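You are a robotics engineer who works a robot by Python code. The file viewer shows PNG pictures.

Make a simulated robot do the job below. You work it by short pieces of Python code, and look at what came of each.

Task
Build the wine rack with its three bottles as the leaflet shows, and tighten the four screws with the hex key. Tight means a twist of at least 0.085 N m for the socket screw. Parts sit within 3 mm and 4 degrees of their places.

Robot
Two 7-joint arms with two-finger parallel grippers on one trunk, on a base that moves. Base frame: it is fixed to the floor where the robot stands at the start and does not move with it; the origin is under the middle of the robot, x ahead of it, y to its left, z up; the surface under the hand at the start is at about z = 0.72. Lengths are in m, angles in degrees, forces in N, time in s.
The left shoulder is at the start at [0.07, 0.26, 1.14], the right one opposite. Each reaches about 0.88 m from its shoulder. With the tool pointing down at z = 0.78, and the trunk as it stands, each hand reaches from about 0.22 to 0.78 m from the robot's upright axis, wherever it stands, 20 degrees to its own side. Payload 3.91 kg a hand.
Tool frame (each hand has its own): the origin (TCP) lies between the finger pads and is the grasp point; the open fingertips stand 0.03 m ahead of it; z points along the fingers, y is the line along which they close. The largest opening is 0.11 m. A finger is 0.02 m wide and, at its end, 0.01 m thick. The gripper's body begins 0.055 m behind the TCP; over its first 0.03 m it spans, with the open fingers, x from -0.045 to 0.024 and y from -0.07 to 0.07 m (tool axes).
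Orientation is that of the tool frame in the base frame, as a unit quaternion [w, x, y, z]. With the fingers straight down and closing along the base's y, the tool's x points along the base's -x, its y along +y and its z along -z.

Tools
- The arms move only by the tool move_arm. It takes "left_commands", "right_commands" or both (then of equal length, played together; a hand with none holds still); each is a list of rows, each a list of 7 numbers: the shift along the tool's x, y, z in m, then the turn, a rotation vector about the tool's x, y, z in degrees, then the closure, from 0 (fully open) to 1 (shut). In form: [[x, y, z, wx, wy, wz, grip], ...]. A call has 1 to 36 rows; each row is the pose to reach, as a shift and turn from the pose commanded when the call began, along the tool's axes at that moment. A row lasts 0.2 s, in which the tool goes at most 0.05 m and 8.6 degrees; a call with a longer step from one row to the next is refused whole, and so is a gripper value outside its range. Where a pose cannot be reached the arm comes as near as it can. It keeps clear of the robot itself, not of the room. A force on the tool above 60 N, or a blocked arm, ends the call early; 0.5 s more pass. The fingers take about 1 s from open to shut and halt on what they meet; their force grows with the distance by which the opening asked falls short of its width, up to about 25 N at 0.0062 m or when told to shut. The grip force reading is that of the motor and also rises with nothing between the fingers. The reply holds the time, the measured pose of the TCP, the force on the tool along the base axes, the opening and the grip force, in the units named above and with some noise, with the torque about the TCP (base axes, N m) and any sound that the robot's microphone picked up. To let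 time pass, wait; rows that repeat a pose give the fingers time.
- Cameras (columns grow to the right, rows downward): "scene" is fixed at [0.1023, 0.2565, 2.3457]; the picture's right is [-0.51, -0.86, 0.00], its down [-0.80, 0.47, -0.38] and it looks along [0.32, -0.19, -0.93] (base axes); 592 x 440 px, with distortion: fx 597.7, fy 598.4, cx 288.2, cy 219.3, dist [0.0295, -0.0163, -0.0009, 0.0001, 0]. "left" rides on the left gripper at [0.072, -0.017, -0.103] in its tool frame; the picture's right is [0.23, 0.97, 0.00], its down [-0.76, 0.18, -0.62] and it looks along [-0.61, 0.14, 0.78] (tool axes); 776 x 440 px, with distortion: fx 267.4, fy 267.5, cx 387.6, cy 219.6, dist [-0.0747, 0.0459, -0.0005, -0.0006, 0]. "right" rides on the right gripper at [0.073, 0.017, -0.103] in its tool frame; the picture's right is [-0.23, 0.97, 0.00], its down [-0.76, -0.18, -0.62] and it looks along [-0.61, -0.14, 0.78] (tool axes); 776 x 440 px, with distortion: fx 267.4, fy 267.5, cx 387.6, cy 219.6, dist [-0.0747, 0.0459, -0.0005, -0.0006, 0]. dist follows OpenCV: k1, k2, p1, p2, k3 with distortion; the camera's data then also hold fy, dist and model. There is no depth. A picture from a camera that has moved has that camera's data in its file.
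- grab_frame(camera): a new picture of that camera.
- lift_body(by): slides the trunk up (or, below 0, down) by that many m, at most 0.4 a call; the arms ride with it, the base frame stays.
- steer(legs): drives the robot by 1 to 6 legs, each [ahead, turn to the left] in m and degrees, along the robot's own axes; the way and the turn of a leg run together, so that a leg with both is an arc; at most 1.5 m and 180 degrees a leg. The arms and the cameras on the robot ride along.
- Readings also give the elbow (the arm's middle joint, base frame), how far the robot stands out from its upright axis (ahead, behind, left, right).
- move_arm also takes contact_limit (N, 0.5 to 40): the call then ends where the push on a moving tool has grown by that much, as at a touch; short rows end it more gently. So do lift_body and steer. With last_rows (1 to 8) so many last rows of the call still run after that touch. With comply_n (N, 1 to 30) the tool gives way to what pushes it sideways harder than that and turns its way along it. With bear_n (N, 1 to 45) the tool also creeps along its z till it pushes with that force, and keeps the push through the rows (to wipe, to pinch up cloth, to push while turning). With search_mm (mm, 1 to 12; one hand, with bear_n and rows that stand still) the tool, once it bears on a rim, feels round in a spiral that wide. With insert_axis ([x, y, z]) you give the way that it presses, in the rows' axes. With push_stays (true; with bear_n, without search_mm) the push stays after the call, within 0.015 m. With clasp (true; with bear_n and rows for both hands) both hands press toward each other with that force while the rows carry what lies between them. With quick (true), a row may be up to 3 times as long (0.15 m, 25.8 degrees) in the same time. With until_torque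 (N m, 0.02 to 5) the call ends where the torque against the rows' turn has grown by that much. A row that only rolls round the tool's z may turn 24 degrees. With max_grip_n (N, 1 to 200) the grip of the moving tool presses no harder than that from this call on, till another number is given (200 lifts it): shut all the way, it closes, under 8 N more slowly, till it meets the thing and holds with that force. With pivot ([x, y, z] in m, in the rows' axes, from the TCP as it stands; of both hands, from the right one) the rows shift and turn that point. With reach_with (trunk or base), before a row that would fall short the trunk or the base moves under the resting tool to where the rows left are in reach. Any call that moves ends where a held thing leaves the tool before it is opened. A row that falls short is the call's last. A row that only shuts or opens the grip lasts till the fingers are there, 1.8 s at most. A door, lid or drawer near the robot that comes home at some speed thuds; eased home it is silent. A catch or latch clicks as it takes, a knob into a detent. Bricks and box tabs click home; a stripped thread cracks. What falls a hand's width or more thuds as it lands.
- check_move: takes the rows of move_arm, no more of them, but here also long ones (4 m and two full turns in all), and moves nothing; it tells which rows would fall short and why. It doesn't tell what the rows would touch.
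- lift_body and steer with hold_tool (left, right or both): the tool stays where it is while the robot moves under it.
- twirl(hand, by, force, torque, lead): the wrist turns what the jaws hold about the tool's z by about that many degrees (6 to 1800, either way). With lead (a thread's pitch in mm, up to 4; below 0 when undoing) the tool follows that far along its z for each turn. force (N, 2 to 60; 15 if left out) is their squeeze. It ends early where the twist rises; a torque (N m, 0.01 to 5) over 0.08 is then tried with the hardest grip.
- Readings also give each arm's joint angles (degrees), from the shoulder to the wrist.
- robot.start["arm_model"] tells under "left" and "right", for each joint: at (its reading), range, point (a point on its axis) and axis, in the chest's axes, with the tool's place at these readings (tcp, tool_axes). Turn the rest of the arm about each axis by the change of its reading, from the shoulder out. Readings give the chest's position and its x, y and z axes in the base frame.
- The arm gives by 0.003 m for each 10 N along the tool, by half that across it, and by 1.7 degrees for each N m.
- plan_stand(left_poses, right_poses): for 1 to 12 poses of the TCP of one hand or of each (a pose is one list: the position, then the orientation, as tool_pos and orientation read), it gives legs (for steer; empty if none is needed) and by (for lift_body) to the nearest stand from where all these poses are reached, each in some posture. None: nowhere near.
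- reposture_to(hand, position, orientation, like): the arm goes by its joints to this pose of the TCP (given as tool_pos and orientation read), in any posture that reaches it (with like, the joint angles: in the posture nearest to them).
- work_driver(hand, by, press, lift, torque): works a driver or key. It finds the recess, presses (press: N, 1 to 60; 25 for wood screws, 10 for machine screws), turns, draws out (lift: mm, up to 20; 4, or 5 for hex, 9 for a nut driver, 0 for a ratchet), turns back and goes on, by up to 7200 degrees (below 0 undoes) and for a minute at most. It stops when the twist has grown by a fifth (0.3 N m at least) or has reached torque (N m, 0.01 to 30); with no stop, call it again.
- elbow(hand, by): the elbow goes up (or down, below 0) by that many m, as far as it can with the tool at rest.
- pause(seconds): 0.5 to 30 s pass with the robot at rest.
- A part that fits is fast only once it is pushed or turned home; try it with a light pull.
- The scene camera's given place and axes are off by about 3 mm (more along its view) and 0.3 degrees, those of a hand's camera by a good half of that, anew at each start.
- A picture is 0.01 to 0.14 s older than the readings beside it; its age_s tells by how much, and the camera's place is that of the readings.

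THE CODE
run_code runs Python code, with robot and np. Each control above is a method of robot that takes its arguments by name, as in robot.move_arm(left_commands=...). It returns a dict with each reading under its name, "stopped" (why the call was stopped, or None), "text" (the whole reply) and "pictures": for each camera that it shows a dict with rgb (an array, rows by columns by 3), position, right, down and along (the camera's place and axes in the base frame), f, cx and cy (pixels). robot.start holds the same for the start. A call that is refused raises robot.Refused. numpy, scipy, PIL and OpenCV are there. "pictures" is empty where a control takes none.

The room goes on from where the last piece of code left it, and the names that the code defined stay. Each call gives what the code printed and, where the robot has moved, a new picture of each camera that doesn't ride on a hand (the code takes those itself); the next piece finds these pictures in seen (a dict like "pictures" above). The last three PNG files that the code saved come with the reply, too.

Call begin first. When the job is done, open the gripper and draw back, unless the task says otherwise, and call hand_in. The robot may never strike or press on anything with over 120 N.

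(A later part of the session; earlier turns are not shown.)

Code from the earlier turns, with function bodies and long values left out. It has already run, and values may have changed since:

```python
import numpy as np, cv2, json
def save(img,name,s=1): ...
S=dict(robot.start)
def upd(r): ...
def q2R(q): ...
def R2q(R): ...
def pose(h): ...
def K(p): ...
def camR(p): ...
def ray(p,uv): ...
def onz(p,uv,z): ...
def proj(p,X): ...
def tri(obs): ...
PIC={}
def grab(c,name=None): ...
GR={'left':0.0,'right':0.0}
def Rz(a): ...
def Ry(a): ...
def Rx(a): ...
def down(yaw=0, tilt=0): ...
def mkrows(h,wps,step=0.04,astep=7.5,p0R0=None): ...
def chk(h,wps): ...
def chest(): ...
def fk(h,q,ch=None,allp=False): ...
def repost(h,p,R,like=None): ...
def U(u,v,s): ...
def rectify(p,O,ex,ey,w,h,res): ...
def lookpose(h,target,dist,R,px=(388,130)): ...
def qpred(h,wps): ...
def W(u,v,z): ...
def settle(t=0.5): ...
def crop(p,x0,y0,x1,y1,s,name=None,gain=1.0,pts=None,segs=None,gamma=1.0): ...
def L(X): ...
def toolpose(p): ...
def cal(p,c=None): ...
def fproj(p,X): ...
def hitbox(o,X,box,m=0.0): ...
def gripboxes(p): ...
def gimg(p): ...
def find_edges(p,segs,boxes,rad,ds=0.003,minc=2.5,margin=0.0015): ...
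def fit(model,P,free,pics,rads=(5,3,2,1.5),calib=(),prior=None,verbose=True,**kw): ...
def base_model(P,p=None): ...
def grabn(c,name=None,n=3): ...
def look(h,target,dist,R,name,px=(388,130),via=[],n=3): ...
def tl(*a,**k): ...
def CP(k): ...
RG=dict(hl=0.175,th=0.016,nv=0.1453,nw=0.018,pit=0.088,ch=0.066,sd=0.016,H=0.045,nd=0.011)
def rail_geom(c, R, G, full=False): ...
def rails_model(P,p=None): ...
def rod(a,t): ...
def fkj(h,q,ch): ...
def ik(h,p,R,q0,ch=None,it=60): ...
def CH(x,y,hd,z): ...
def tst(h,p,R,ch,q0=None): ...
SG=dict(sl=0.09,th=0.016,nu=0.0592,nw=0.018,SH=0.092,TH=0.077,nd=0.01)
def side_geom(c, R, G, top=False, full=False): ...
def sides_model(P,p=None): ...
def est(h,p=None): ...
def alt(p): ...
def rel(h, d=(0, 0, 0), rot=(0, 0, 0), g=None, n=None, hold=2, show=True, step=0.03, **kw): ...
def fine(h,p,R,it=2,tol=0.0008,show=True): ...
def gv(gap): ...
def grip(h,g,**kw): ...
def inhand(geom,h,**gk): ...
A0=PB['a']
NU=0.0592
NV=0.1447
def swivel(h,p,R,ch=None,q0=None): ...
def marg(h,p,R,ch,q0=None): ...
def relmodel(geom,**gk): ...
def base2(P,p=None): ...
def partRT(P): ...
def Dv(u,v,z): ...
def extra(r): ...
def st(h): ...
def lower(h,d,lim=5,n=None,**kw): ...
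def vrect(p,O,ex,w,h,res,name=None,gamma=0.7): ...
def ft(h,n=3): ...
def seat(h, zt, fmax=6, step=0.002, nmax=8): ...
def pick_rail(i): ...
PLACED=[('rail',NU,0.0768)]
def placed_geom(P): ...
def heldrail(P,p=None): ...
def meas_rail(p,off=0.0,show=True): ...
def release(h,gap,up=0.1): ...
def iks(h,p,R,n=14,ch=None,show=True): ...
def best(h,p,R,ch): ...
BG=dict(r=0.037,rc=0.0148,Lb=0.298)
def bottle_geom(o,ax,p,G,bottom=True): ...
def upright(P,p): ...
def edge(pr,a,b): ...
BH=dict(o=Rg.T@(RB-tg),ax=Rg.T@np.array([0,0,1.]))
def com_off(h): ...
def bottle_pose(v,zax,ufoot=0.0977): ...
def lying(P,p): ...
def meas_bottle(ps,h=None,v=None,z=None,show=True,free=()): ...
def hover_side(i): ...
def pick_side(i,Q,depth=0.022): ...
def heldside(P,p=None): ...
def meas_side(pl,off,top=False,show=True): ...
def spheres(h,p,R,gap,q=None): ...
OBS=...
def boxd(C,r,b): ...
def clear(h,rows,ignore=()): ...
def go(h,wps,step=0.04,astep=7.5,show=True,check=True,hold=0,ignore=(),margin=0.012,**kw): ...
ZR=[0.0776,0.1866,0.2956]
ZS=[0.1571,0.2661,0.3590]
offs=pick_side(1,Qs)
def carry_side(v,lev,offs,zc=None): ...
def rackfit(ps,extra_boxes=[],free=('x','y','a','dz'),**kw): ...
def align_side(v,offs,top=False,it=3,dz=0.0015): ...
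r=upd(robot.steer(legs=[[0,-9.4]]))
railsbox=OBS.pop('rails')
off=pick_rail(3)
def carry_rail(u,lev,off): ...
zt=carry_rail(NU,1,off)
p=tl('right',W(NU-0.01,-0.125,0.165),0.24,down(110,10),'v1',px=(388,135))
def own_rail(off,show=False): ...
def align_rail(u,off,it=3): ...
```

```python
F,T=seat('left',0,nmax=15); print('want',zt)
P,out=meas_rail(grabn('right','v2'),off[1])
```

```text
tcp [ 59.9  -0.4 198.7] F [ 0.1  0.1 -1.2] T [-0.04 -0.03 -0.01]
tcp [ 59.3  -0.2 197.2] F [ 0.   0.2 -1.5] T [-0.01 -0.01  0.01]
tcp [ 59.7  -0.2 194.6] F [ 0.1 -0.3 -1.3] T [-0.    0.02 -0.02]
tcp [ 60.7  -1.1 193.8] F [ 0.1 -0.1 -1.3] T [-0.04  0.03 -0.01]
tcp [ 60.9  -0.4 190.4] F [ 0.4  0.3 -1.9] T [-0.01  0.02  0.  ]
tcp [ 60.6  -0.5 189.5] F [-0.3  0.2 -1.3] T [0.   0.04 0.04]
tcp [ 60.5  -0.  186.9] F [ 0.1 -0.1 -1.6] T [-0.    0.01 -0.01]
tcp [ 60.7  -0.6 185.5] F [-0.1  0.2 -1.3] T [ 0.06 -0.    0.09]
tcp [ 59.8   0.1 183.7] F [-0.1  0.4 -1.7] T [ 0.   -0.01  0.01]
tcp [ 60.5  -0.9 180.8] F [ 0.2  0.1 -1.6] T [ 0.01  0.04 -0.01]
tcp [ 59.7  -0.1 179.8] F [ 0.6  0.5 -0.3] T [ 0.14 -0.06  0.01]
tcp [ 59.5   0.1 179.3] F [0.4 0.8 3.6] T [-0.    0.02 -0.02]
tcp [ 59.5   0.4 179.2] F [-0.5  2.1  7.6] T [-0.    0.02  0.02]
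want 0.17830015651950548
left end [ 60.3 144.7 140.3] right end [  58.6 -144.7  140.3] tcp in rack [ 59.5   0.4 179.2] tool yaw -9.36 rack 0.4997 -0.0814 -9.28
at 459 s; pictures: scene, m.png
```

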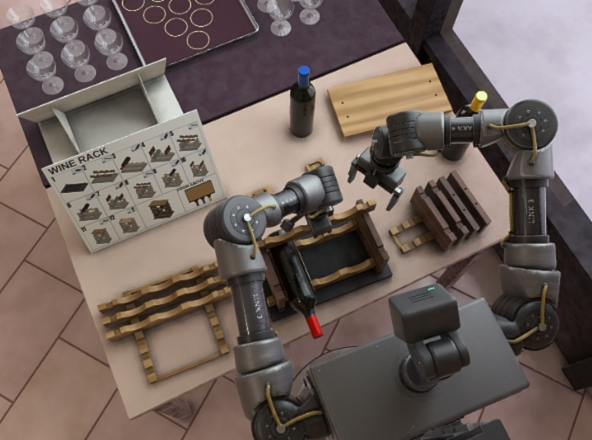

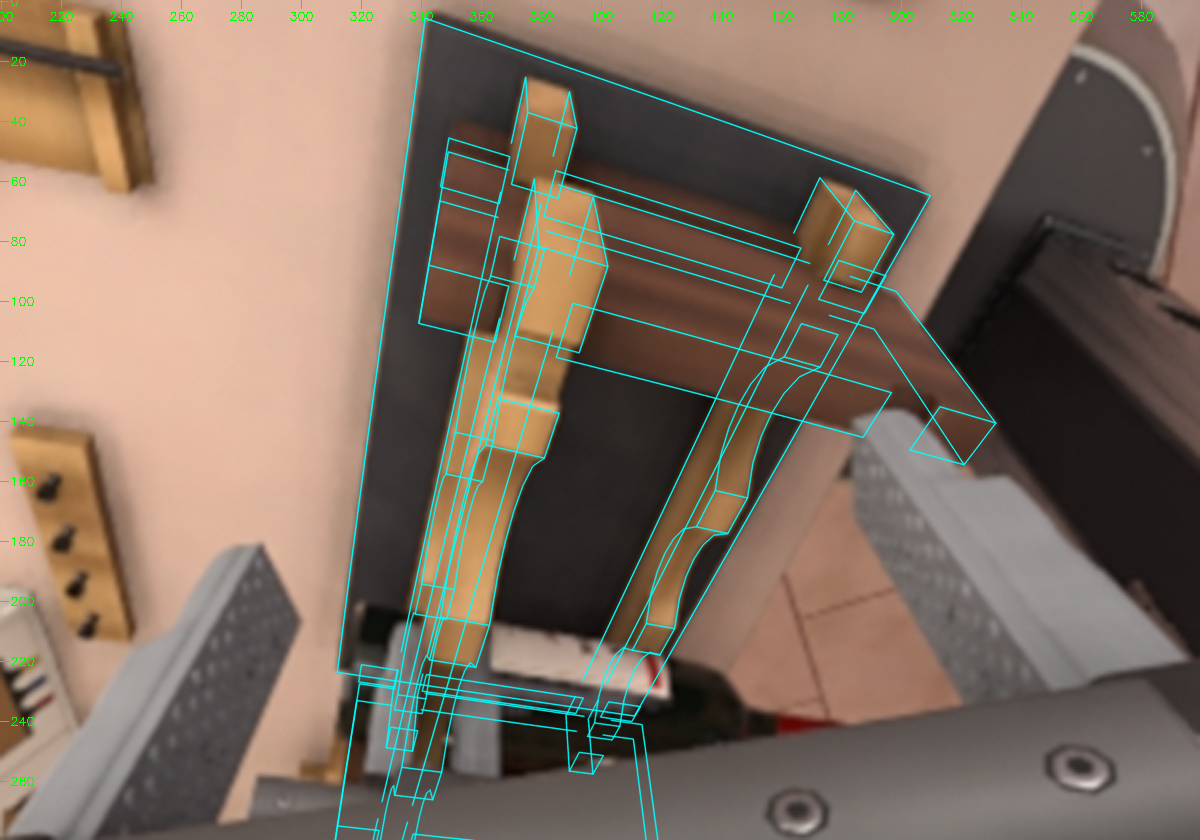

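```python
release('left',0.032,0.1); PLACED.append(('rail',NU,ZR[1]))
go('right',[([0.46,-0.31,1.05],down(115,5))],show=False)
railsbox=OBS.pop('rails')
go('left',[(W(NU,0.3,0.28),down(261))],show=False)
off=pick_rail(2)
OBS['rails']=railsbox
zt=carry_rail(-NU,1,off); print(zt)
p=tl('right',W(-NU+0.0,-0.125,0.165),0.24,down(100,10),'v1',px=(388,135))
ok=align_rail(-NU,off); print(ok)
if ok:
    F,T=seat('left',0,nmax=15); print('want',zt)
P,out=meas_rail(grabn('right','v2'),off[1])
```

```text
left p [ 0.5572 -0.0903  0.8988] z [ 0.  0. -1.] x [0.162 0.987 0.   ] F [0.2, -0.4, 0.0] T [-0.02, 0.03, 0.02] gap 0.032 gf 0.1 q [ 105   -4 -116   89  -64   15   92] 
n [196] med [0.22]
{'dx': (0.0004, 0.0001), 'dy': (-0.0009, 0.0001), 'dz': (-0.0005, 0.0003)}
fine left left over [ 0.6 -0.5 -0.7] [-0.28  0.01  0.16]
left p [0.5793 0.3392 0.7644] z [-0.005 -0.004 -1.   ] x [ 0.157  0.988 -0.005] F [0.4, -0.6, -0.1] T [0.15, -0.02, 0.01] gap 0.0159 gf 24.7 q [  89   55 -121  100  -59   -6   44] 
rail from tcp [-0.2592  0.9535  9.4042]
weight [-0.38, 0.06, -1.66]
fine left left over [0.4 0.5 0.5] [-0.1   0.17 -0.04]
0.1771958262494363
v1 tcp [ 0.4257 -0.2281  1.0031] err [ 2.5 -1.3  0.7] [-0.23  0.07  0.19] camdiff base [0.9 0.8 0.1] rot [0.08 0.06 0.06]
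left end [-59.9 144.9 163.9] right end [ -59.3 -144.5  163.9] tcp in rack [-58.6  -0.  201.1] tool yaw -9.42 rack 0.5 -0.0818 -9.55
own: left end [-60.2 143.8 164. ] right end [ -58.2 -145.6  163.3] rack 0.5001 -0.0803 -9.81
  e [ 0.3 -0.2  0. ] yaw -0.29
left end [-60.3 144.4 162.5] right end [ -59.1 -145.   162.5] tcp in rack [-58.9  -1.3 200. ] tool yaw -9.37 rack 0.5001 -0.0818 -9.59
own: left end [-60.  143.5 162.1] right end [ -57.9 -145.9  161.7] rack 0.4993 -0.0812 -9.77
  e [0.  0.3 0. ] yaw -0.28
left end [-58.4 144.3 162.8] right end [ -60.  -145.   162.8] tcp in rack [-58.7  -1.5 200. ] tool yaw -9.92 rack 0.4999 -0.0818 -9.55
own: left end [-58.4 143.7 162.7] right end [ -59.1 -145.7  162.2] rack 0.4993 -0.0816 -9.78
  e [-0.2  0.3  0. ] yaw 0.23
True
tcp [-59.3  -0.7 198. ] F [-0.1 -0.  -1.6] T [-0.04 -0.02  0.02]
tcp [-59.   -0.9 196.9] F [ 0.1 -0.1 -1.4] T [-0.01 -0.   -0.02]
tcp [-58.8  -1.3 194.4] F [-0.  -0.  -1.4] T [ 0.03 -0.02 -0.05]
tcp [-58.4  -1.7 190.7] F [ 0.   0.9 -0.2] T [ 0.25 -0.01  0.  ]
tcp [-58.8  -1.9 189.8] F [-0.3  0.1 -1.3] T [-0.01 -0.02  0.03]
tcp [-58.9  -1.4 187.3] F [-0.   0.2 -1.8] T [-0.02 -0.01  0.04]
tcp [-60.3  -1.3 185.1] F [ 0.8 -0.3 -1. ] T [-0.08 -0.02  0.11]
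tcp [-59.6  -1.3 185. ] F [-0.3  1.6  2.6] T [-0.1  -0.03  0.14]
tcp [-59.5  -1.5 180.6] F [-0.5  0.5 -2.2] T [-0.02  0.01  0.24]
tcp [-60.   -0.8 180.4] F [-1.3  0.5 -1.2] T [0.08 0.01 0.24]
tcp [-59.5  -1.4 177. ] F [-0.7  0.9  0.9] T [-0.14  0.01  0.21]
tcp [-59.6  -1.5 177. ] F [-0.5  1.5  5.6] T [-0.17  0.01  0.15]
tcp [-59.6  -1.6 176.9] F [-0.7  2.3 11.6] T [-0.17 -0.04  0.19]
want 0.1771958262494363
left end [-60.3 144.2 141. ] right end [ -60.4 -145.2  141. ] tcp in rack [-59.6  -1.6 176.9] tool yaw -9.84 rack 0.4997 -0.0818 -9.67
at 506 s; pictures: scene, m2.png, m.png
```

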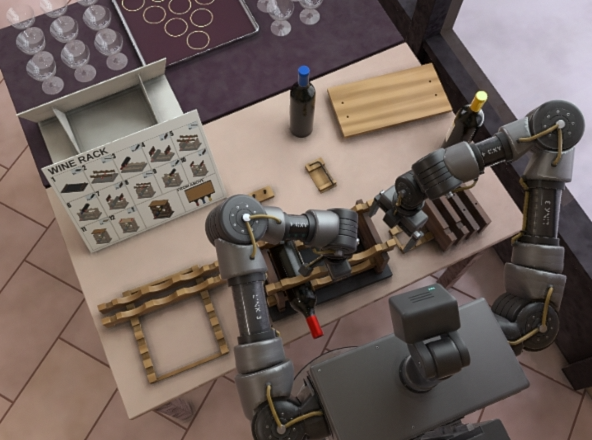

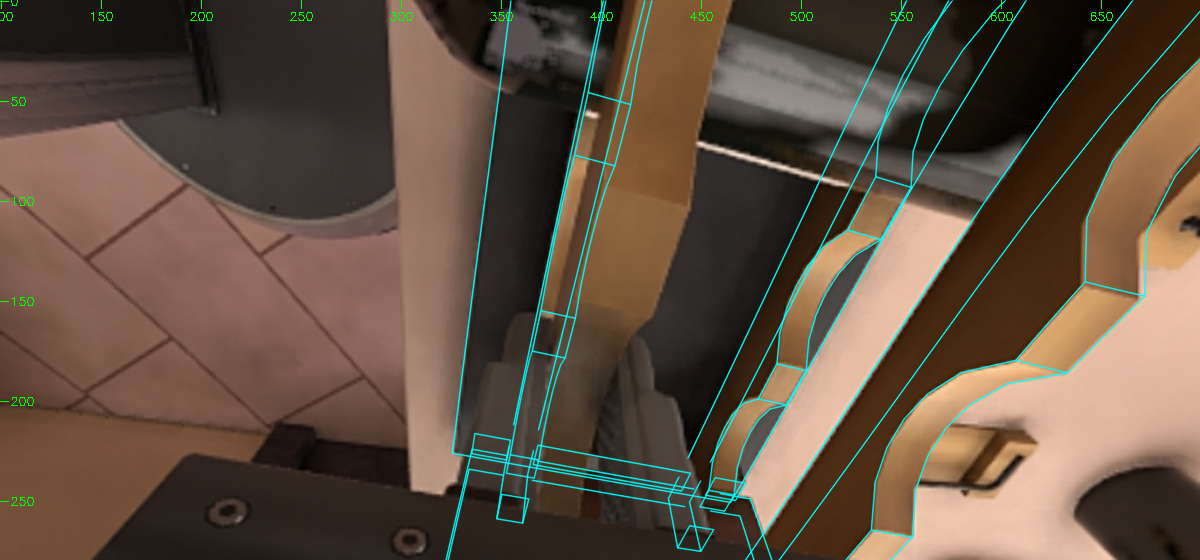

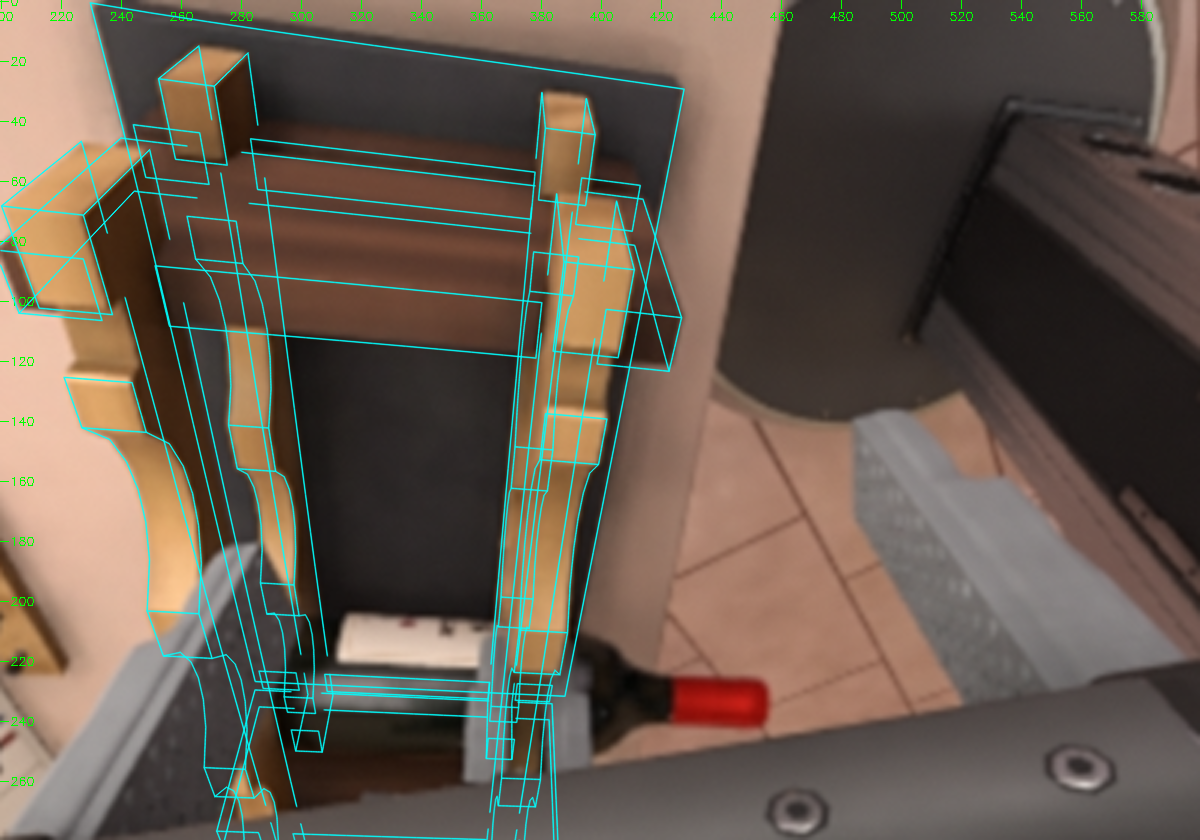

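```python
release('left',0.032,0.1); PLACED.append(('rail',-NU,ZR[1]))
go('left',[([0.5,0.33,1.05],down(250))],show=False)
go('right',[([0.56,-0.36,1.08],down(175,-20))],show=False)
r=upd(robot.steer(legs=[[0,9.4]])); print(r['stopped'],S['robot x, y, heading'],S['chest position'])
upd(robot.lift_body(by=-0.07)); settle(); print(S['chest position']); st('right')
BB=np.array([0.915,-0.275,0.72]); R=down(183,-70); pg=BB+[0,0,0.113]
wp=[([0.68,-0.33,1.02],down(183,-50)),(pg-0.17*R[:,2]+[0,0,0.07],R)]
qpred('right',wp+[(pg,R)]); chk('right',wp+[(pg-0.12*R[:,2],R),(pg,R)])
print(clear('right',mkrows('right',wp+[(pg-0.12*R[:,2],R),(pg,R)])))
```

```text
left p [ 0.4403 -0.0733  0.8966] z [-0.002 -0.004 -1.   ] x [ 0.17   0.985 -0.004] F [-0.6, 0.4, 0.1] T [0.0, -0.01, -0.03] gap 0.032 gf 0.1 q [ 106   -4 -111  114  -64    5  116] 
None [0.0617, -0.0095, 0.2] [0.0603, -0.0083, 1.1732]
[0.0593, -0.0111, 1.1062]
right p [ 0.6086 -0.2749  1.0086] z [ 0.342  0.023 -0.939] x [0.937 0.071 0.343] F [0.2, -1.1, 1.0] T [-0.03, 0.0, -0.01] gap 0.1097 gf 0.1 q [ 128   38 -117  114  -69    7  -20] 
[ 0.68 -0.33  1.02] [ 113.   52. -102.  116.  -64.  -28.  -34.] 0.0 20
[ 0.755 -0.283  0.961] [ 81.  50. -87. 108. -25. -54. -72.] 0.0 36
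[ 0.915 -0.275  0.833] [ 70.  26. -86.  54.  -2. -26. -94.] 0.0 49
every row is in reach
{'other': np.float64(0.3903059926434145), 'rack': np.float64(0.03281319448365648), 'blue': np.float64(0.008389281543407075), 'yellow': np.float64(0.10516391955851719), 'leaflet': np.float64(0.22672302172241104), 'table': np.float64(0.08968837380876354), 'window': np.float64(0.2534561172561163), 'sides': np.float64(0.1199410484471865), 'rails': np.float64(0.37805084830785285)}
at 521 s; pictures: scene
```

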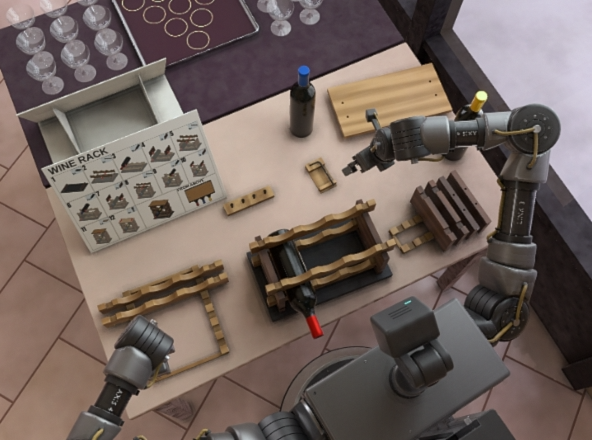

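```python
def now(h): return {k:round(float(v),3) for k,v in clear(h,[[0,0,0,0,0,0,GR[h]]]).items() if v<0.1}
go('right',wp,hold=2); settle(); print(S['right_elbow'],now('right')); p1=grabn('right','bb1')
go('right',[(pg-0.11*R[:,2],R)],hold=2,step=0.02); settle(); print(S['right_elbow'],now('right')); p2=grabn('right','bb2')
Q=dict(BG,x=BB[0],y=BB[1],z=0.7197)
pp=[alt(p1),alt(p2),alt(PIC['rb1']),alt(PIC['rb2']),PIC['r2']]
Q=fit(upright,Q,['x','y'],pp,rads=(8,5,3,2))
save(np.vstack([crop(cal(x),0,0,776,300,2,segs=upright(Q,x)[0]) for x in pp[1:3]]),'m.png')
```

```text
right p [ 0.7551 -0.283   0.9616] z [ 0.937  0.046 -0.345] x [0.345 0.021 0.938] F [0.2, 0.0, -0.4] T [-0.01, -0.03, 0.0] gap 0.1097 gf 0.1 q [ 104   45 -119  109  -18  -52  -56] 
[0.4139, -0.5179, 1.1599] {'rack': 0.07, 'blue': 0.095}
right p [ 0.811  -0.2817  0.8695] z [ 0.941  0.048 -0.334] x [0.334 0.015 0.942] F [0.2, -0.3, 0.2] T [0.0, 0.01, -0.04] gap 0.1097 gf 0.1 q [  91   38 -123   91    3  -46  -68] 
[0.447, -0.4812, 1.0972] {'rack': 0.038, 'blue': 0.044, 'yellow': 0.099}
n [138, 114, 88, 55, 148] med [0.35, 0.44, 0.62, 0.32, 0.79]
{'x': (0.9112, 0.0001), 'y': (-0.2694, 0.0001)}
at 526 s; pictures: scene, m.png
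```

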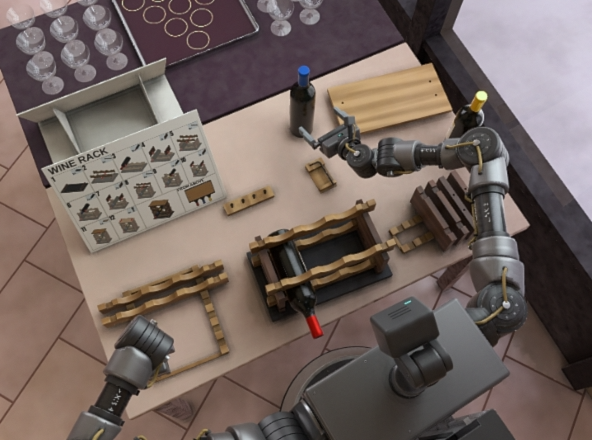

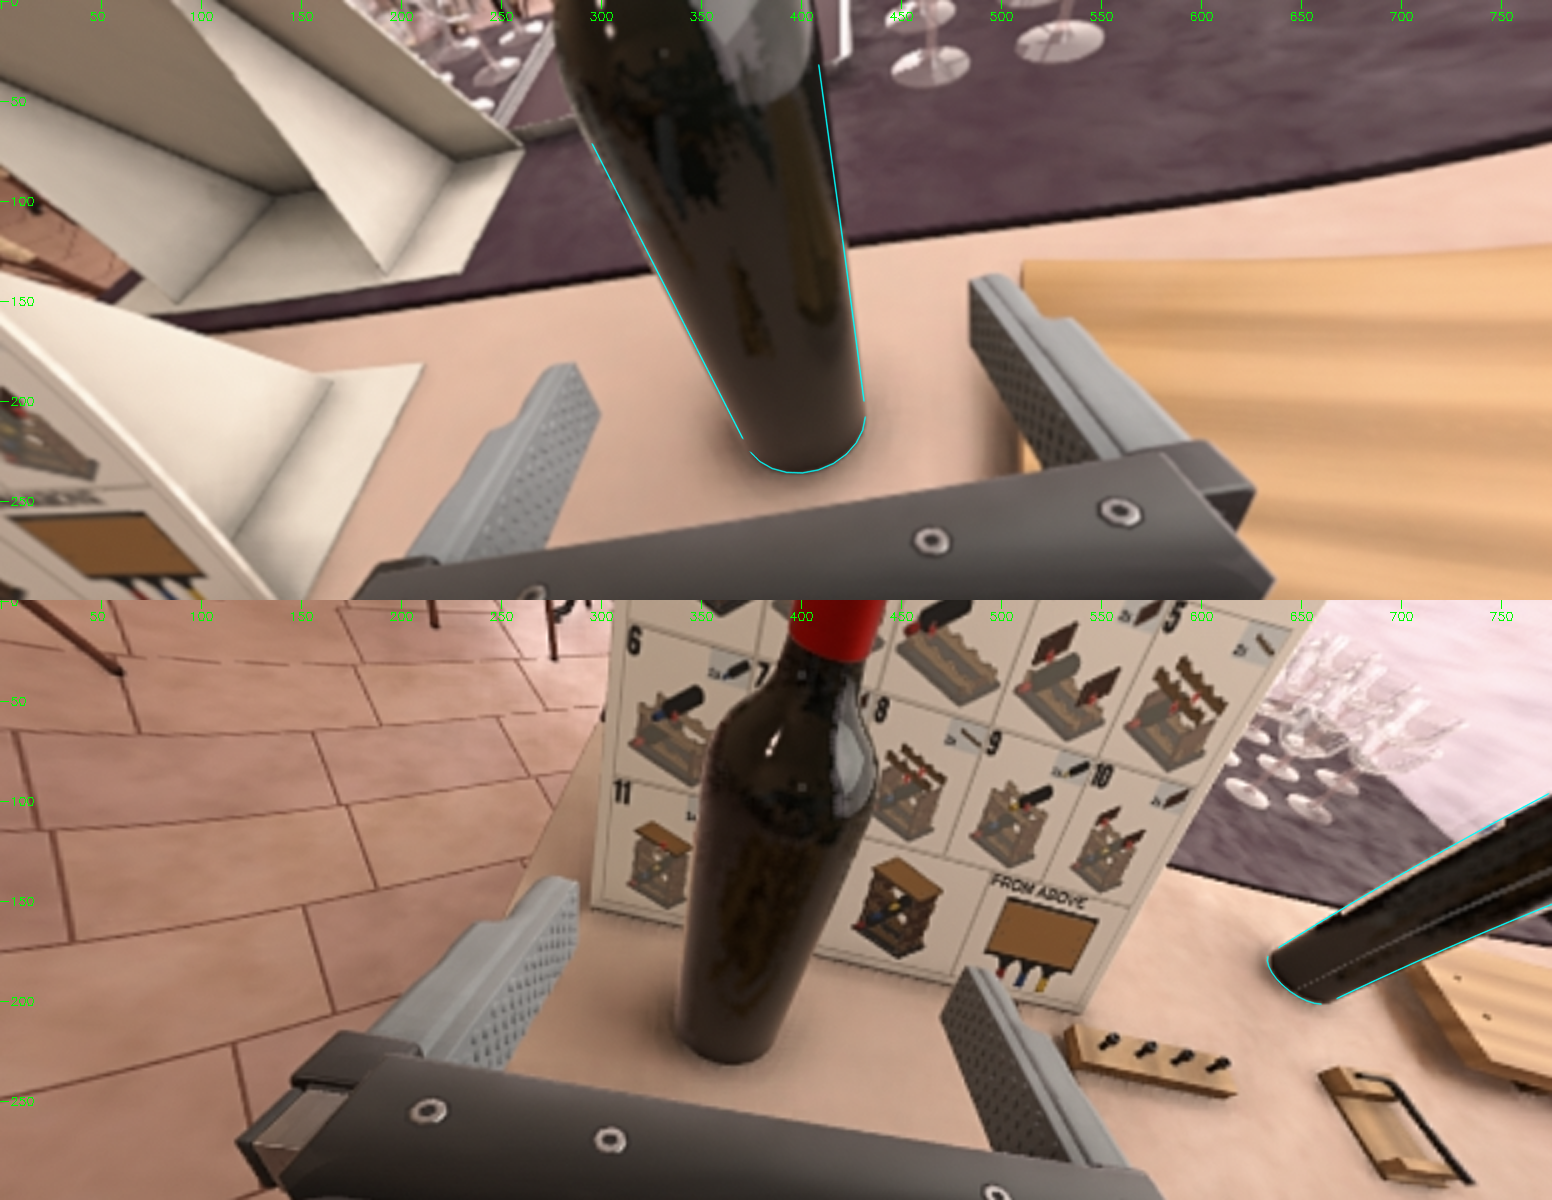

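```python
def pick_bottle(h,B,R,name):
    global BH
    OBS.pop(name,None)
    pg=B+[0,0,0.113]-0.004*R[:,2]
    go(h,[(pg-0.05*R[:,2],R)],hold=2,step=0.02,show=False); fine(h,pg-0.05*R[:,2],R,it=1); print(now(h))
    r=go(h,[(pg,R)],hold=2,step=0.01,contact_limit=4,show=False); assert r['stopped'] is None
    fine(h,pg,R,it=1); print(now(h))
    grip(h,gv(0.080)); grip(h,1.0); settle(); print(S[h+'_mean force'],S[h+'_ft_torque'])
    tg,Rg=est(h); BH=dict(o=Rg.T@(B-tg),ax=Rg.T@np.array([0,0,1.])); print(BH)
    p=grabn(h,'g1'); rel(h,(0,0,0.02),n=4); settle(); print(S[h+'_mean force'],S[h+'_ft_torque']); p2=grabn(h,'g2')
    save(np.vstack([p['rgb'][:300],p2['rgb'][:300]]),'m.png')
BB=np.array([Q['x'],Q['y'],0.72]); pick_bottle('right',BB,R,'blue')
```

```text
fine right left over [-2.  -1.2  0.3] [ 0.14 -0.09 -0.4 ]
{'rack': 0.062}
fine right left over [-1.9  0.9  1. ] [-0.25 -0.04  0.11]
{'rack': 0.064, 'table': 0.09}
right p [ 0.9096 -0.2711  0.8334] z [ 0.939  0.048 -0.341] x [0.341 0.013 0.94 ] F [0.7, 0.5, -0.2] T [0.03, -0.01, 0.01] gap 0.0798 gf 0.0 q [  83   24 -119   58    1  -28  -65] 
right p [ 0.9098 -0.2709  0.8333] z [ 0.939  0.048 -0.341] x [0.341 0.013 0.94 ] F [-0.6, 0.2, 1.1] T [0.0, 0.01, -0.02] gap 0.0736 gf 24.9 q [  83   24 -119   58    1  -28  -65] 
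[0.09, -0.56, 0.62] [-0.01, 0.0, 0.02]
{'o': array([-0.1058, -0.0001,  0.0402]), 'ax': array([ 0.9395, -0.0044, -0.3425])}
right p [ 0.908  -0.269   0.8531] z [ 0.938  0.048 -0.343] x [0.342 0.013 0.939] F [-0.2, 0.0, -11.5] T [0.01, 0.01, 0.01] gap 0.0736 gf 25.0 q [  85   26 -118   61   -1  -29  -65] 
[-0.15, 0.0, -12.2] [0.02, -0.01, 0.01]
at 538 s; pictures: scene, m.png
```

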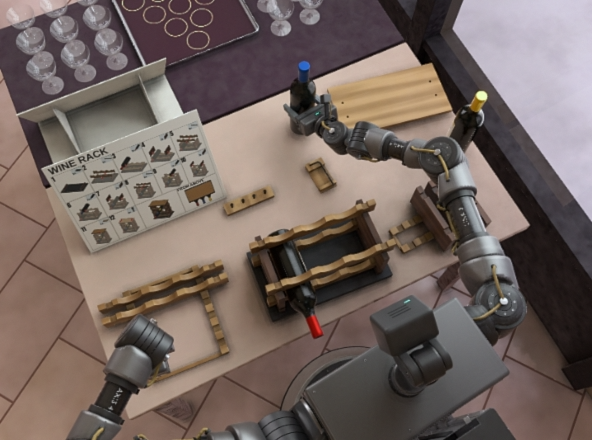

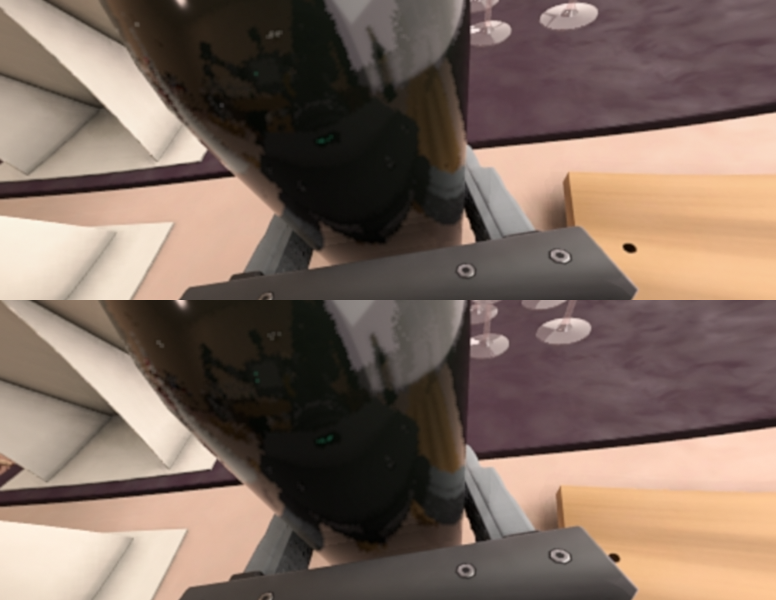

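```python
HELD={'left':[],'right':[]}
_sph=spheres
def spheres(h,p,R,gap,q=None):
    C,r=_sph(h,p,R,gap,q)
    if HELD[h]: C=np.vstack([C,[p+R@c for c,_ in HELD[h]]]); r=np.r_[r,[x for _,x in HELD[h]]]
    return C,r
def hold_bottle(h): HELD[h]=[(BH['o']+BH['ax']*s,r) for s,r in[(0.025,0.042),(0.06,0.037),(0.1,0.037),(0.14,0.037),(0.18,0.037),(0.22,0.025),(0.255,0.017),(0.285,0.017)]]
hold_bottle('right')
go('right',[([0.89,-0.27,0.93],down(183,-70)),([0.82,-0.27,1.0],down(180,-65))],hold=1,step=0.02,astep=4,show=False,margin=0.005)
upd(robot.lift_body(by=0.08)); settle(); st('right')
go('right',[([0.68,-0.22,1.07],down(155,-20))],hold=2,step=0.02,astep=4); com_off('right')
pb,Rb=bottle_pose(0,0.2055); print(L(pb))
go('right',[([0.58,-0.15,1.05],down(90,5))],hold=1,step=0.02,astep=5)
wp=[(pb+[0.02,-0.02,0.10],down(35,18)),(pb+[0,0,0.07],Rb)]
chk('right',wp+[(pb,Rb)]); qpred('right',wp+[(pb,Rb)])
```

```text
right p [ 0.8213 -0.2719  1.0811] z [ 0.908  0.001 -0.419] x [ 0.419 -0.003  0.908] F [-0.3, -0.5, -11.9] T [-0.03, 0.0, -0.02] gap 0.0736 gf 24.5 q [ 104   37 -109   93  -36  -40  -48] 
right p [ 0.6786 -0.2198  1.0682] z [ 0.31  -0.147 -0.939] x [ 0.852 -0.394  0.343] F [-0.3, -0.3, -12.5] T [0.0, -0.01, 0.0] gap 0.0736 gf 25.6 q [ 119   20 -112   91  -79    7    4] 
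F [  0.0083   0.01   -12.065 ] T [ 0.005   0.0333 -0.0017] com from foot 0.1154 tcp from foot 0.1131
[-0.0154  0.0006  0.207 ]
right p [ 0.5811 -0.1521  1.0516] z [-0.001  0.083 -0.997] x [-0.001 -0.997 -0.083] F [-0.7, -0.8, -12.0] T [0.05, 0.03, 0.01] gap 0.0736 gf 25.2 q [ 119   22 -109  102  -72   25   81] 
right hand would fall short: row 5, 6, 7, 8 (row 5: joint 5, 7 at its end (1 is at the shoulder); short by 0.01 m and 10.0 degrees; another posture of the arm reaches the last pose; with reach_with the robot looks for a place from which the rows are in reach)
[ 0.504 -0.099  1.027] [ 119.   20. -106.  130.  -63.    0.  165.] 0.0 7
[ 0.484 -0.079  0.997] [ 120.    2. -109.  130.  -72.   -2.  172.] 0.2746 0
[ 0.484 -0.079  0.927] [ 107.    1. -111.  128.  -77.  -13.  172.] 0.2795 0
at 553 s; pictures: scene
```

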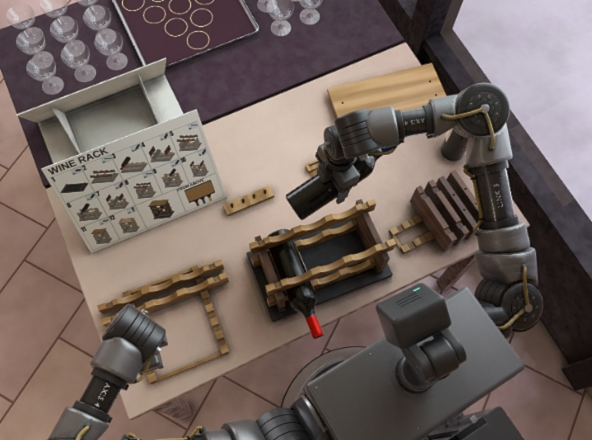

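```python
go('right',[([0.6,-0.16,1.05],down(180,-5))],hold=1,step=0.02,astep=5,show=False)
go('right',[([0.56,-0.14,1.05],down(270,5))],hold=1,step=0.02,astep=5)
wp=[(pb+[0.02,-0.02,0.10],down(315,15)),(pb+[0,0,0.07],Rb)]
chk('right',wp+[(pb,Rb)]); qpred('right',wp+[(pb,Rb)])
go('right',wp+[(pb+[0,0,0.03],Rb)],hold=2,step=0.02,astep=5,margin=0.0); print(S['right_elbow'],now('right'))
go('right',[(pb+[0,0,0.013],Rb)],hold=2,step=0.01,show=False,ignore=('rack',)); fine('right',pb+[0,0,0.012],Rb,it=1)
grip('left',0.97)
pl=tl('left',W(-0.05,0,0.21),0.34,down(270+A0-12,25),'v1',px=(388,165))
P=meas_bottle([pl],'right')
```

```text
right p [ 0.5597 -0.1397  1.0518] z [-0.004 -0.089 -0.996] x [ 0.005  0.996 -0.089] F [-0.5, 0.0, -11.9] T [0.0, 0.01, 0.03] gap 0.0736 gf 25.2 q [ 130   10 -126  106  -59   31  -89] 
every row is in reach
[ 0.504 -0.099  1.027] [ 128.    3. -116.  120.  -66.   16. -114.] 0.0 18
[ 0.484 -0.079  0.997] [ 124.    1. -114.  130.  -65.   -2. -135.] 0.0 14
[ 0.484 -0.079  0.927] [ 114.   -2. -119.  128.  -67.  -12. -134.] 0.0 16
right p [ 0.4855 -0.0792  0.9547] z [ 0.34  -0.052 -0.939] x [-0.926  0.155 -0.344] F [0.1, -0.1, -11.5] T [0.01, -0.02, -0.01] gap 0.0736 gf 25.2 q [ 126   -6 -127  129  -53   -8 -134] 
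[0.4451, -0.2034, 1.387] {'rack': 0.016}
fine right left over [-0.1 -0.7 -0.4] [-0.22  0.11 -0.16]
left p [0.4372 0.3943 1.0594] z [ 0.  0. -1.] x [0.183 0.983 0.   ] F [0.1, -0.7, 0.0] T [-0.04, 0.0, 0.0] gap 0.0036 gf 0.1 q [ 143   60 -129  131  -81   24   53] 
v1 tcp [0.4881 0.0781 1.0775] err [-0.8  0.2 -0.8] [-0.06  0.17  0.26] camdiff base [ 1.7 -0.4 -1.9] rot [ 0.01 -0.18 -0.06]
n [739] med [0.36]
{'x': (0.4992, 0.0001), 'y': (-0.0819, 0.0001), 'dz': (0.0011, 0.0002), 'bm': (-0.0524, 0.0002), 'Lb': (0.2926, 0.0005)}
   foot 93.9 tip -198.7
at 573 s; pictures: scene, m.png
```

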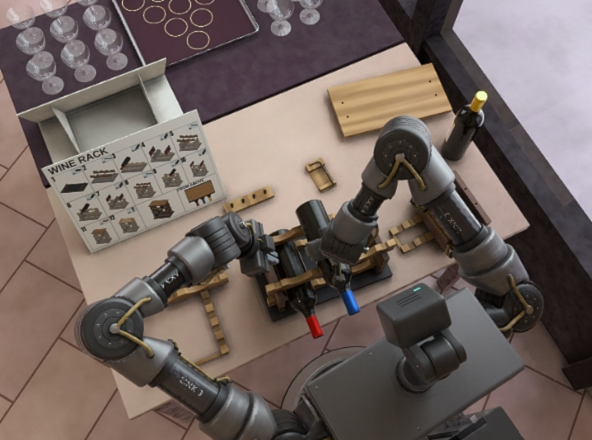

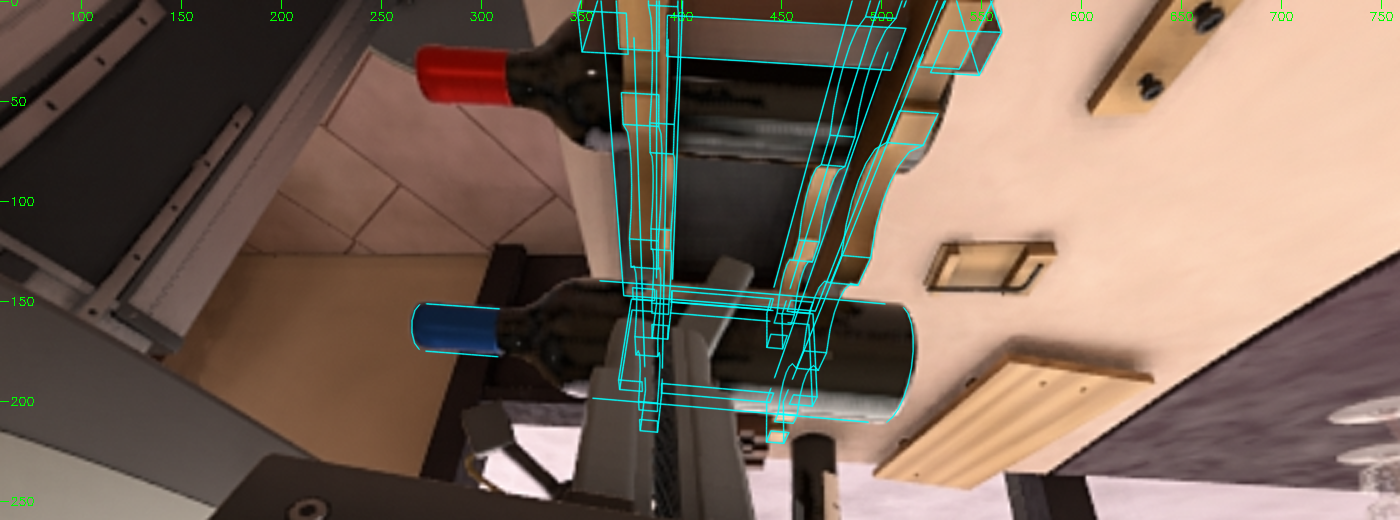

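```python
def lay_bottle(h):
    rel(h,(0,0,-0.006),hold=2,show=False); F,T=ft(h,1)
    for i in range(10):
        if F[2]>-1.5: break
        rel(h,Dv(0,np.clip(F[1]*0.00015,-0.001,0.001)*(abs(F[1])>1),-0.0015),hold=2,show=False); F,T=ft(h,1)
    assert F[2]>-1.5
lay_bottle('right')
grip('right',gv(0.088)); ft('right',1); HELD['right']=[]
t,R=est('right'); r=rel('right',-R[:,2]*0.05,n=5,contact_limit=5); assert r['stopped'] is None
rel('right',(0.02,-0.08,0.06),show=False)
pl=grabn('left','v1')
P=meas_bottle([pl],None,0,0.206)
PLACED.append(('bottle',0,0.2055))
```

```text
tcp [-15.4   0.6 212.9] F [  0.2   0.2 -12.8] T [ 0.02 -0.04 -0.01]
tcp [-15.5   0.9 212.1] F [  0.2  -0.1 -11.7] T [ 0.03 -0.02 -0.04]
tcp [-16.9   1.3 211.5] F [ -0.3   0.  -12.1] T [0.01 0.01 0.  ]
tcp [-15.6   0.5 209.5] F [  0.1  -0.1 -12. ] T [ 0.01 -0.04 -0.01]
tcp [-15.7  -0.6 207.9] F [  0.4   0.  -12.3] T [ 0.   -0.01 -0.02]
tcp [-16.7  -0.6 207.3] F [ -0.2  -1.2 -10.2] T [0.   0.   0.03]
tcp [-16.8  -0.8 207.1] F [ 0.3  0.8 -9.4] T [0.   0.05 0.04]
tcp [-16.9  -0.6 207.1] F [ 1.3 -1.2 -2.2] T [-0.    0.09  0.05]
tcp [-17.1  -0.7 207.1] F [ 3.4 -0.2  0.6] T [-0.05  0.07  0.02]
right p [ 0.4823 -0.0797  0.9271] z [ 0.339 -0.054 -0.939] x [-0.926  0.154 -0.344] F [0.1, -0.5, 0.1] T [0.0, 0.01, -0.01] gap 0.0872 gf 0.0 q [ 119   -6 -127  128  -56  -13 -134] 
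tcp [-16.2  -0.9 207.1] F [-0.1  0.1 -0.1] T [ 0.   -0.01 -0.04]
right p [ 0.4665 -0.0759  0.9691] z [ 0.347 -0.056 -0.936] x [-0.924  0.154 -0.351] F [0.0, -0.1, -0.1] T [-0.06, 0.0, -0.01] gap 0.0872 gf 0.1 q [ 125   -6 -122  132  -58   -7 -130] 
n [702] med [0.37]
{'x': (0.4984, 0.0001), 'y': (-0.0814, 0.0001), 'dz': (0.0012, 0.0002), 'bm': (-0.0532, 0.0003), 'Lb': (0.2933, 0.0005)}
   foot 93.5 tip -199.9
at 591 s; pictures: scene, m.png
```

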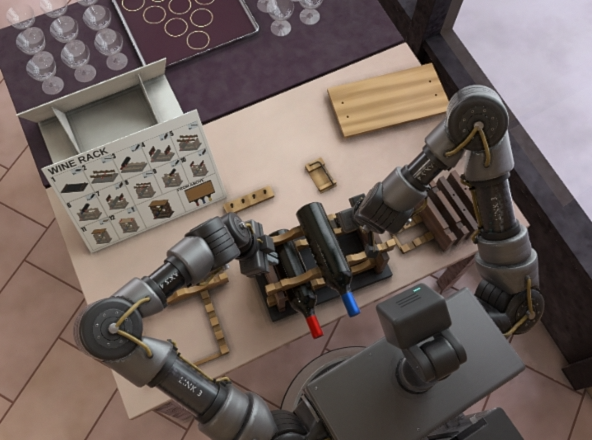

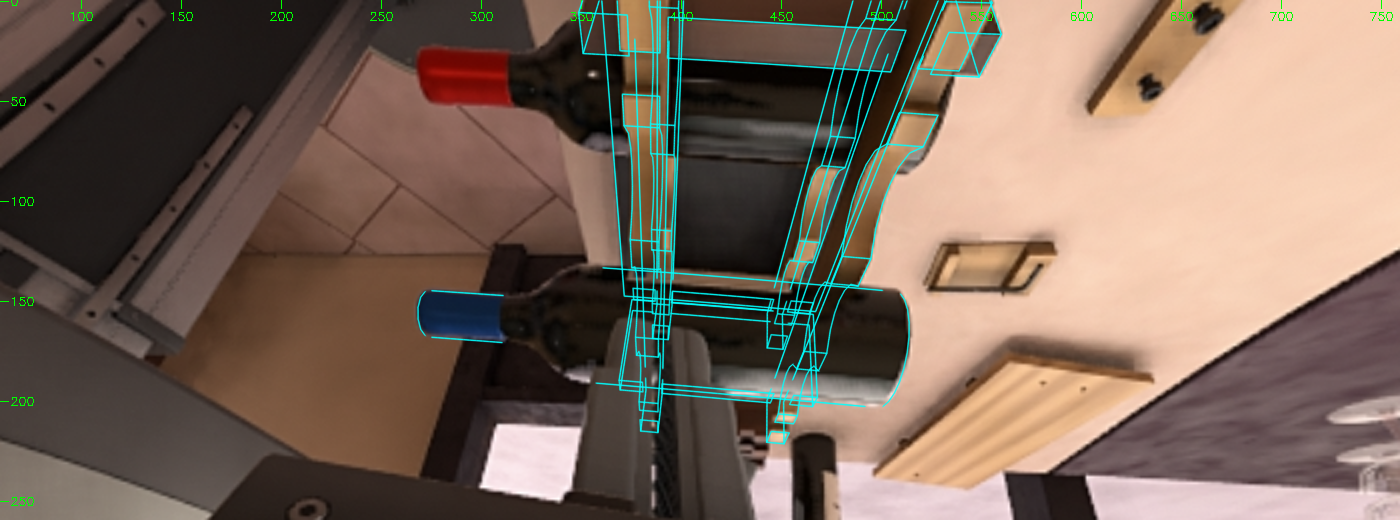

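```python
go('left',[([0.5,0.36,1.08],down(230,0),0.0)],show=False)
go('right',[([0.48,-0.25,1.06],down(270,5)),([0.46,-0.38,1.03],down(185,0))],show=False)
sidesbox=OBS.pop('sides')
Qs=hover_side(2)
assert max(abs(Qs['dx']),abs(Qs['dy']))<0.003
offs=pick_side(2,Qs)
def hold_side(offs,top=False):
    H=SG['TH'] if top else SG['SH']; HELD['right']=[(np.array([x,0,-offs[2]+z]),0.012) for x in np.linspace(-0.08,0.08,7) for z in(0.01,H/2,H-0.01)]
hold_side(offs)
def carry_side(v,lev,offs,zc=None):
    R=down(180+A0); zt=ZS[lev]-offs[2]; t,_=est('right'); zc=zc or max(t[2]-0.72,zt+0.06)
    go('right',[([t[0],t[1],0.72+zc],pose('right')[1]),(W(0,v,zc),R),(W(-offs[0],v,zt+0.045),R)],hold=2,step=0.03,show=False,margin=0.008)
    go('right',[(W(-offs[0],v,zt+0.024),R)],hold=3,step=0.01,show=False,ignore=('rack',)); fine('right',W(-offs[0],v,zt+0.023),R,it=1)
    return zt
zt=carry_side(NV,1,offs,zc=0.38); print(zt); print(now('right'))
res=meas_side(None,offs)
```

```text
n [267] med [0.29]
{'dx': (0.0002, 0.0001), 'dy': (0.0001, 0.0001), 'dz': (0.0003, 0.0002)}
fine right left over [-0.  -0.2  0.2] [-0.11  0.04  0.34]
right p [ 0.4403 -0.4188  0.8323] z [ 0. -0. -1.] x [ 0.999 -0.054  0.   ] F [-0.2, -1.1, 0.0] T [0.01, -0.01, 0.03] gap 0.0156 gf 25.0 q [  99   63 -125  123  -65  -11  -31] 
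side from tcp [ 1.2238 -0.161  -8.5571]
weight [0.05, 0.21, -1.57] [0.01, 0.03, 0.0]
fine right left over [-0.6  0.5 -0.9] [-0.12 -0.21  0.22]
0.27465705299235876
{'rack': 0.007}
own  far [ 59.5 144.6 192.4] near [-58.9 145.  192.9] rack [-0.1 -0.4  1.8]
tcp [ -0.5 144.3 298.5] euler [-0.22  0.08  0.23]
at 618 s; pictures: scene, m.png
```

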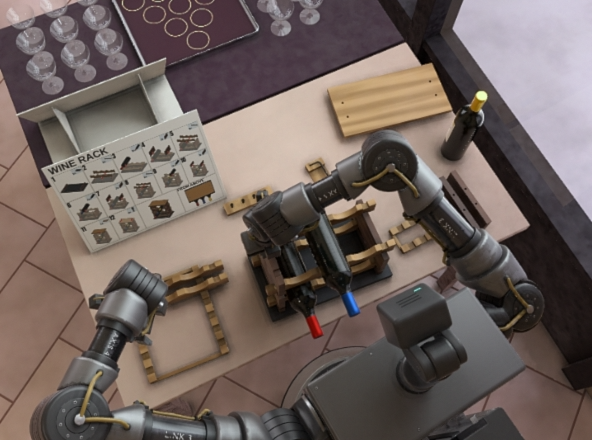

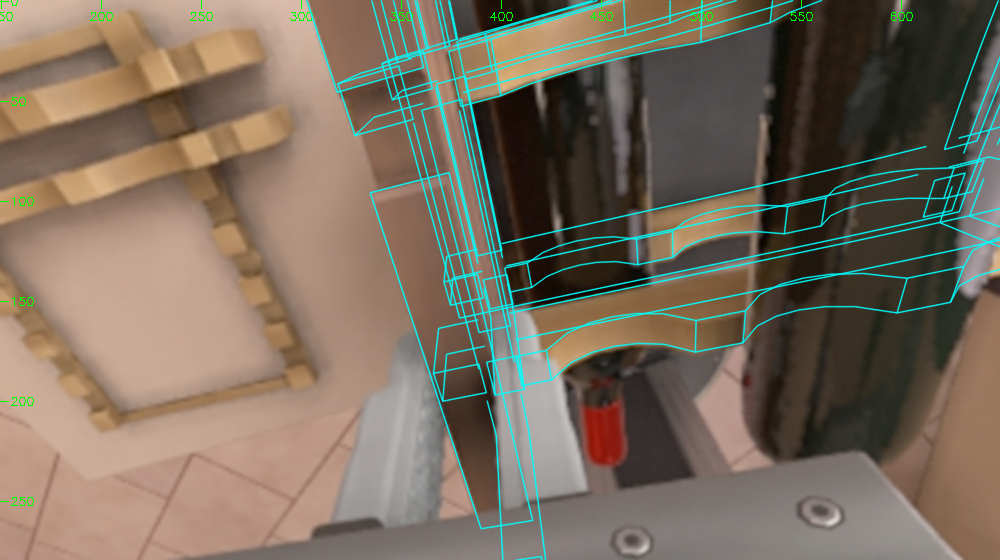

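```python
print(align_side(NV,offs))
F,T=seat('right',0,nmax=16); print('want',zt)
t,_=est('right'); home=abs(t[2]-0.72-zt)<0.0025 and F[2]>5
if home:
    release('right',0.028,0.09); HELD['right']=[]; PLACED.append(('side',NV,ZS[1]))
    go('right',[([0.46,-0.40,1.06],down(180,0))],show=False)
    Qs=hover_side(3)
    assert max(abs(Qs['dx']),abs(Qs['dy']))<0.003
    offs=pick_side(3,Qs); hold_side(offs)
    zt=carry_side(-NV,1,offs); print(zt)
    res=meas_side(None,offs)
```

```text
own  far [ 59.5 144.6 192.4] near [-58.9 145.1 192.9] rack [-0.1 -0.4  1.8]
tcp [ -0.5 144.3 298.5] euler [-0.22  0.08  0.23]
True
tcp [ -0.1 144.5 295.8] F [ 0.1  0.2 -1.8] T [-0.    0.01  0.01]
tcp [  0.5 144.  293.7] F [ 0.3  0.4 -1.5] T [0.02 0.   0.  ]
tcp [  0.4 144.4 291.9] F [ 0.5  0.1 -1.8] T [ 0.   -0.02 -0.01]
tcp [  0.4 144.8 290.2] F [-0.1  0.2 -2. ] T [-0.02 -0.01  0.  ]
tcp [  0.1 145.5 287.4] F [-0.2  0.3 -2. ] T [ 0.04  0.02 -0.01]
tcp [ -0.7 144.9 284.3] F [ 0.2  1.1 -1.7] T [0.08 0.02 0.01]
tcp [ -1.2 144.8 283.2] F [ 0.   1.3 -1.3] T [ 0.11 -0.01  0.04]
tcp [  0.1 145.8 281.4] F [1.7 0.5 0.1] T [ 0.05 -0.1  -0.03]
tcp [  0.7 145.3 279.4] F [ 0.9 -0.  -2.2] T [-0.   -0.06  0.02]
tcp [  0.4 144.1 277.2] F [ 0.4  0.7 -1.5] T [ 0.05 -0.07 -0.02]
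tcp [  0.2 145.  275.4] F [-0.3  1.1 -1.2] T [ 0.08 -0.03  0.01]
tcp [  0.2 145.1 275.3] F [-0.5  0.2  2.7] T [ 0.03 -0.05 -0.01]
tcp [ -0.1 145.2 275.3] F [ 1.7 -0.7 10.3] T [-0.07 -0.    0.  ]
want 0.27465705299235876
right p [0.5225 0.0618 0.9947] z [-0.    -0.004 -1.   ] x [ 0.987 -0.161  0.   ] F [1.3, -0.5, 0.0] T [-0.02, 0.01, -0.03] gap 0.0286 gf 0.0 q [ 119  -12 -115   91  -58   28   24] 
n [181] med [0.28]
{'dx': (0.0007, 0.0001), 'dy': (0.0001, 0.0001), 'dz': (0.0005, 0.0003)}
fine right left over [-0.1  0.7 -0.4] [-0.38 -0.02 -0.42]
right p [ 0.4394 -0.4604  0.8315] z [-0.002  0.006 -1.   ] x [ 0.999 -0.042 -0.002] F [0.5, 1.5, 1.1] T [-0.02, 0.0, 0.02] gap 0.0154 gf 25.0 q [  99   69 -124  119  -66   -9  -41] 
side from tcp [-0.0223  0.1098 -8.5853]
weight [-0.01, 0.02, -1.5] [-0.02, 0.01, 0.02]
fine right left over [0.3 0.5 0.2] [-0.32 -0.04 -0.04]
0.2746853373612078
own  far [  58.3 -145.1  193.2] near [ -60.1 -145.2  193.4] rack [0.6 0.4 0.1]
tcp [  -0.2 -145.2  297.5] euler [0.04 0.31 0.09]
at 658 s; pictures: scene, m.png
```

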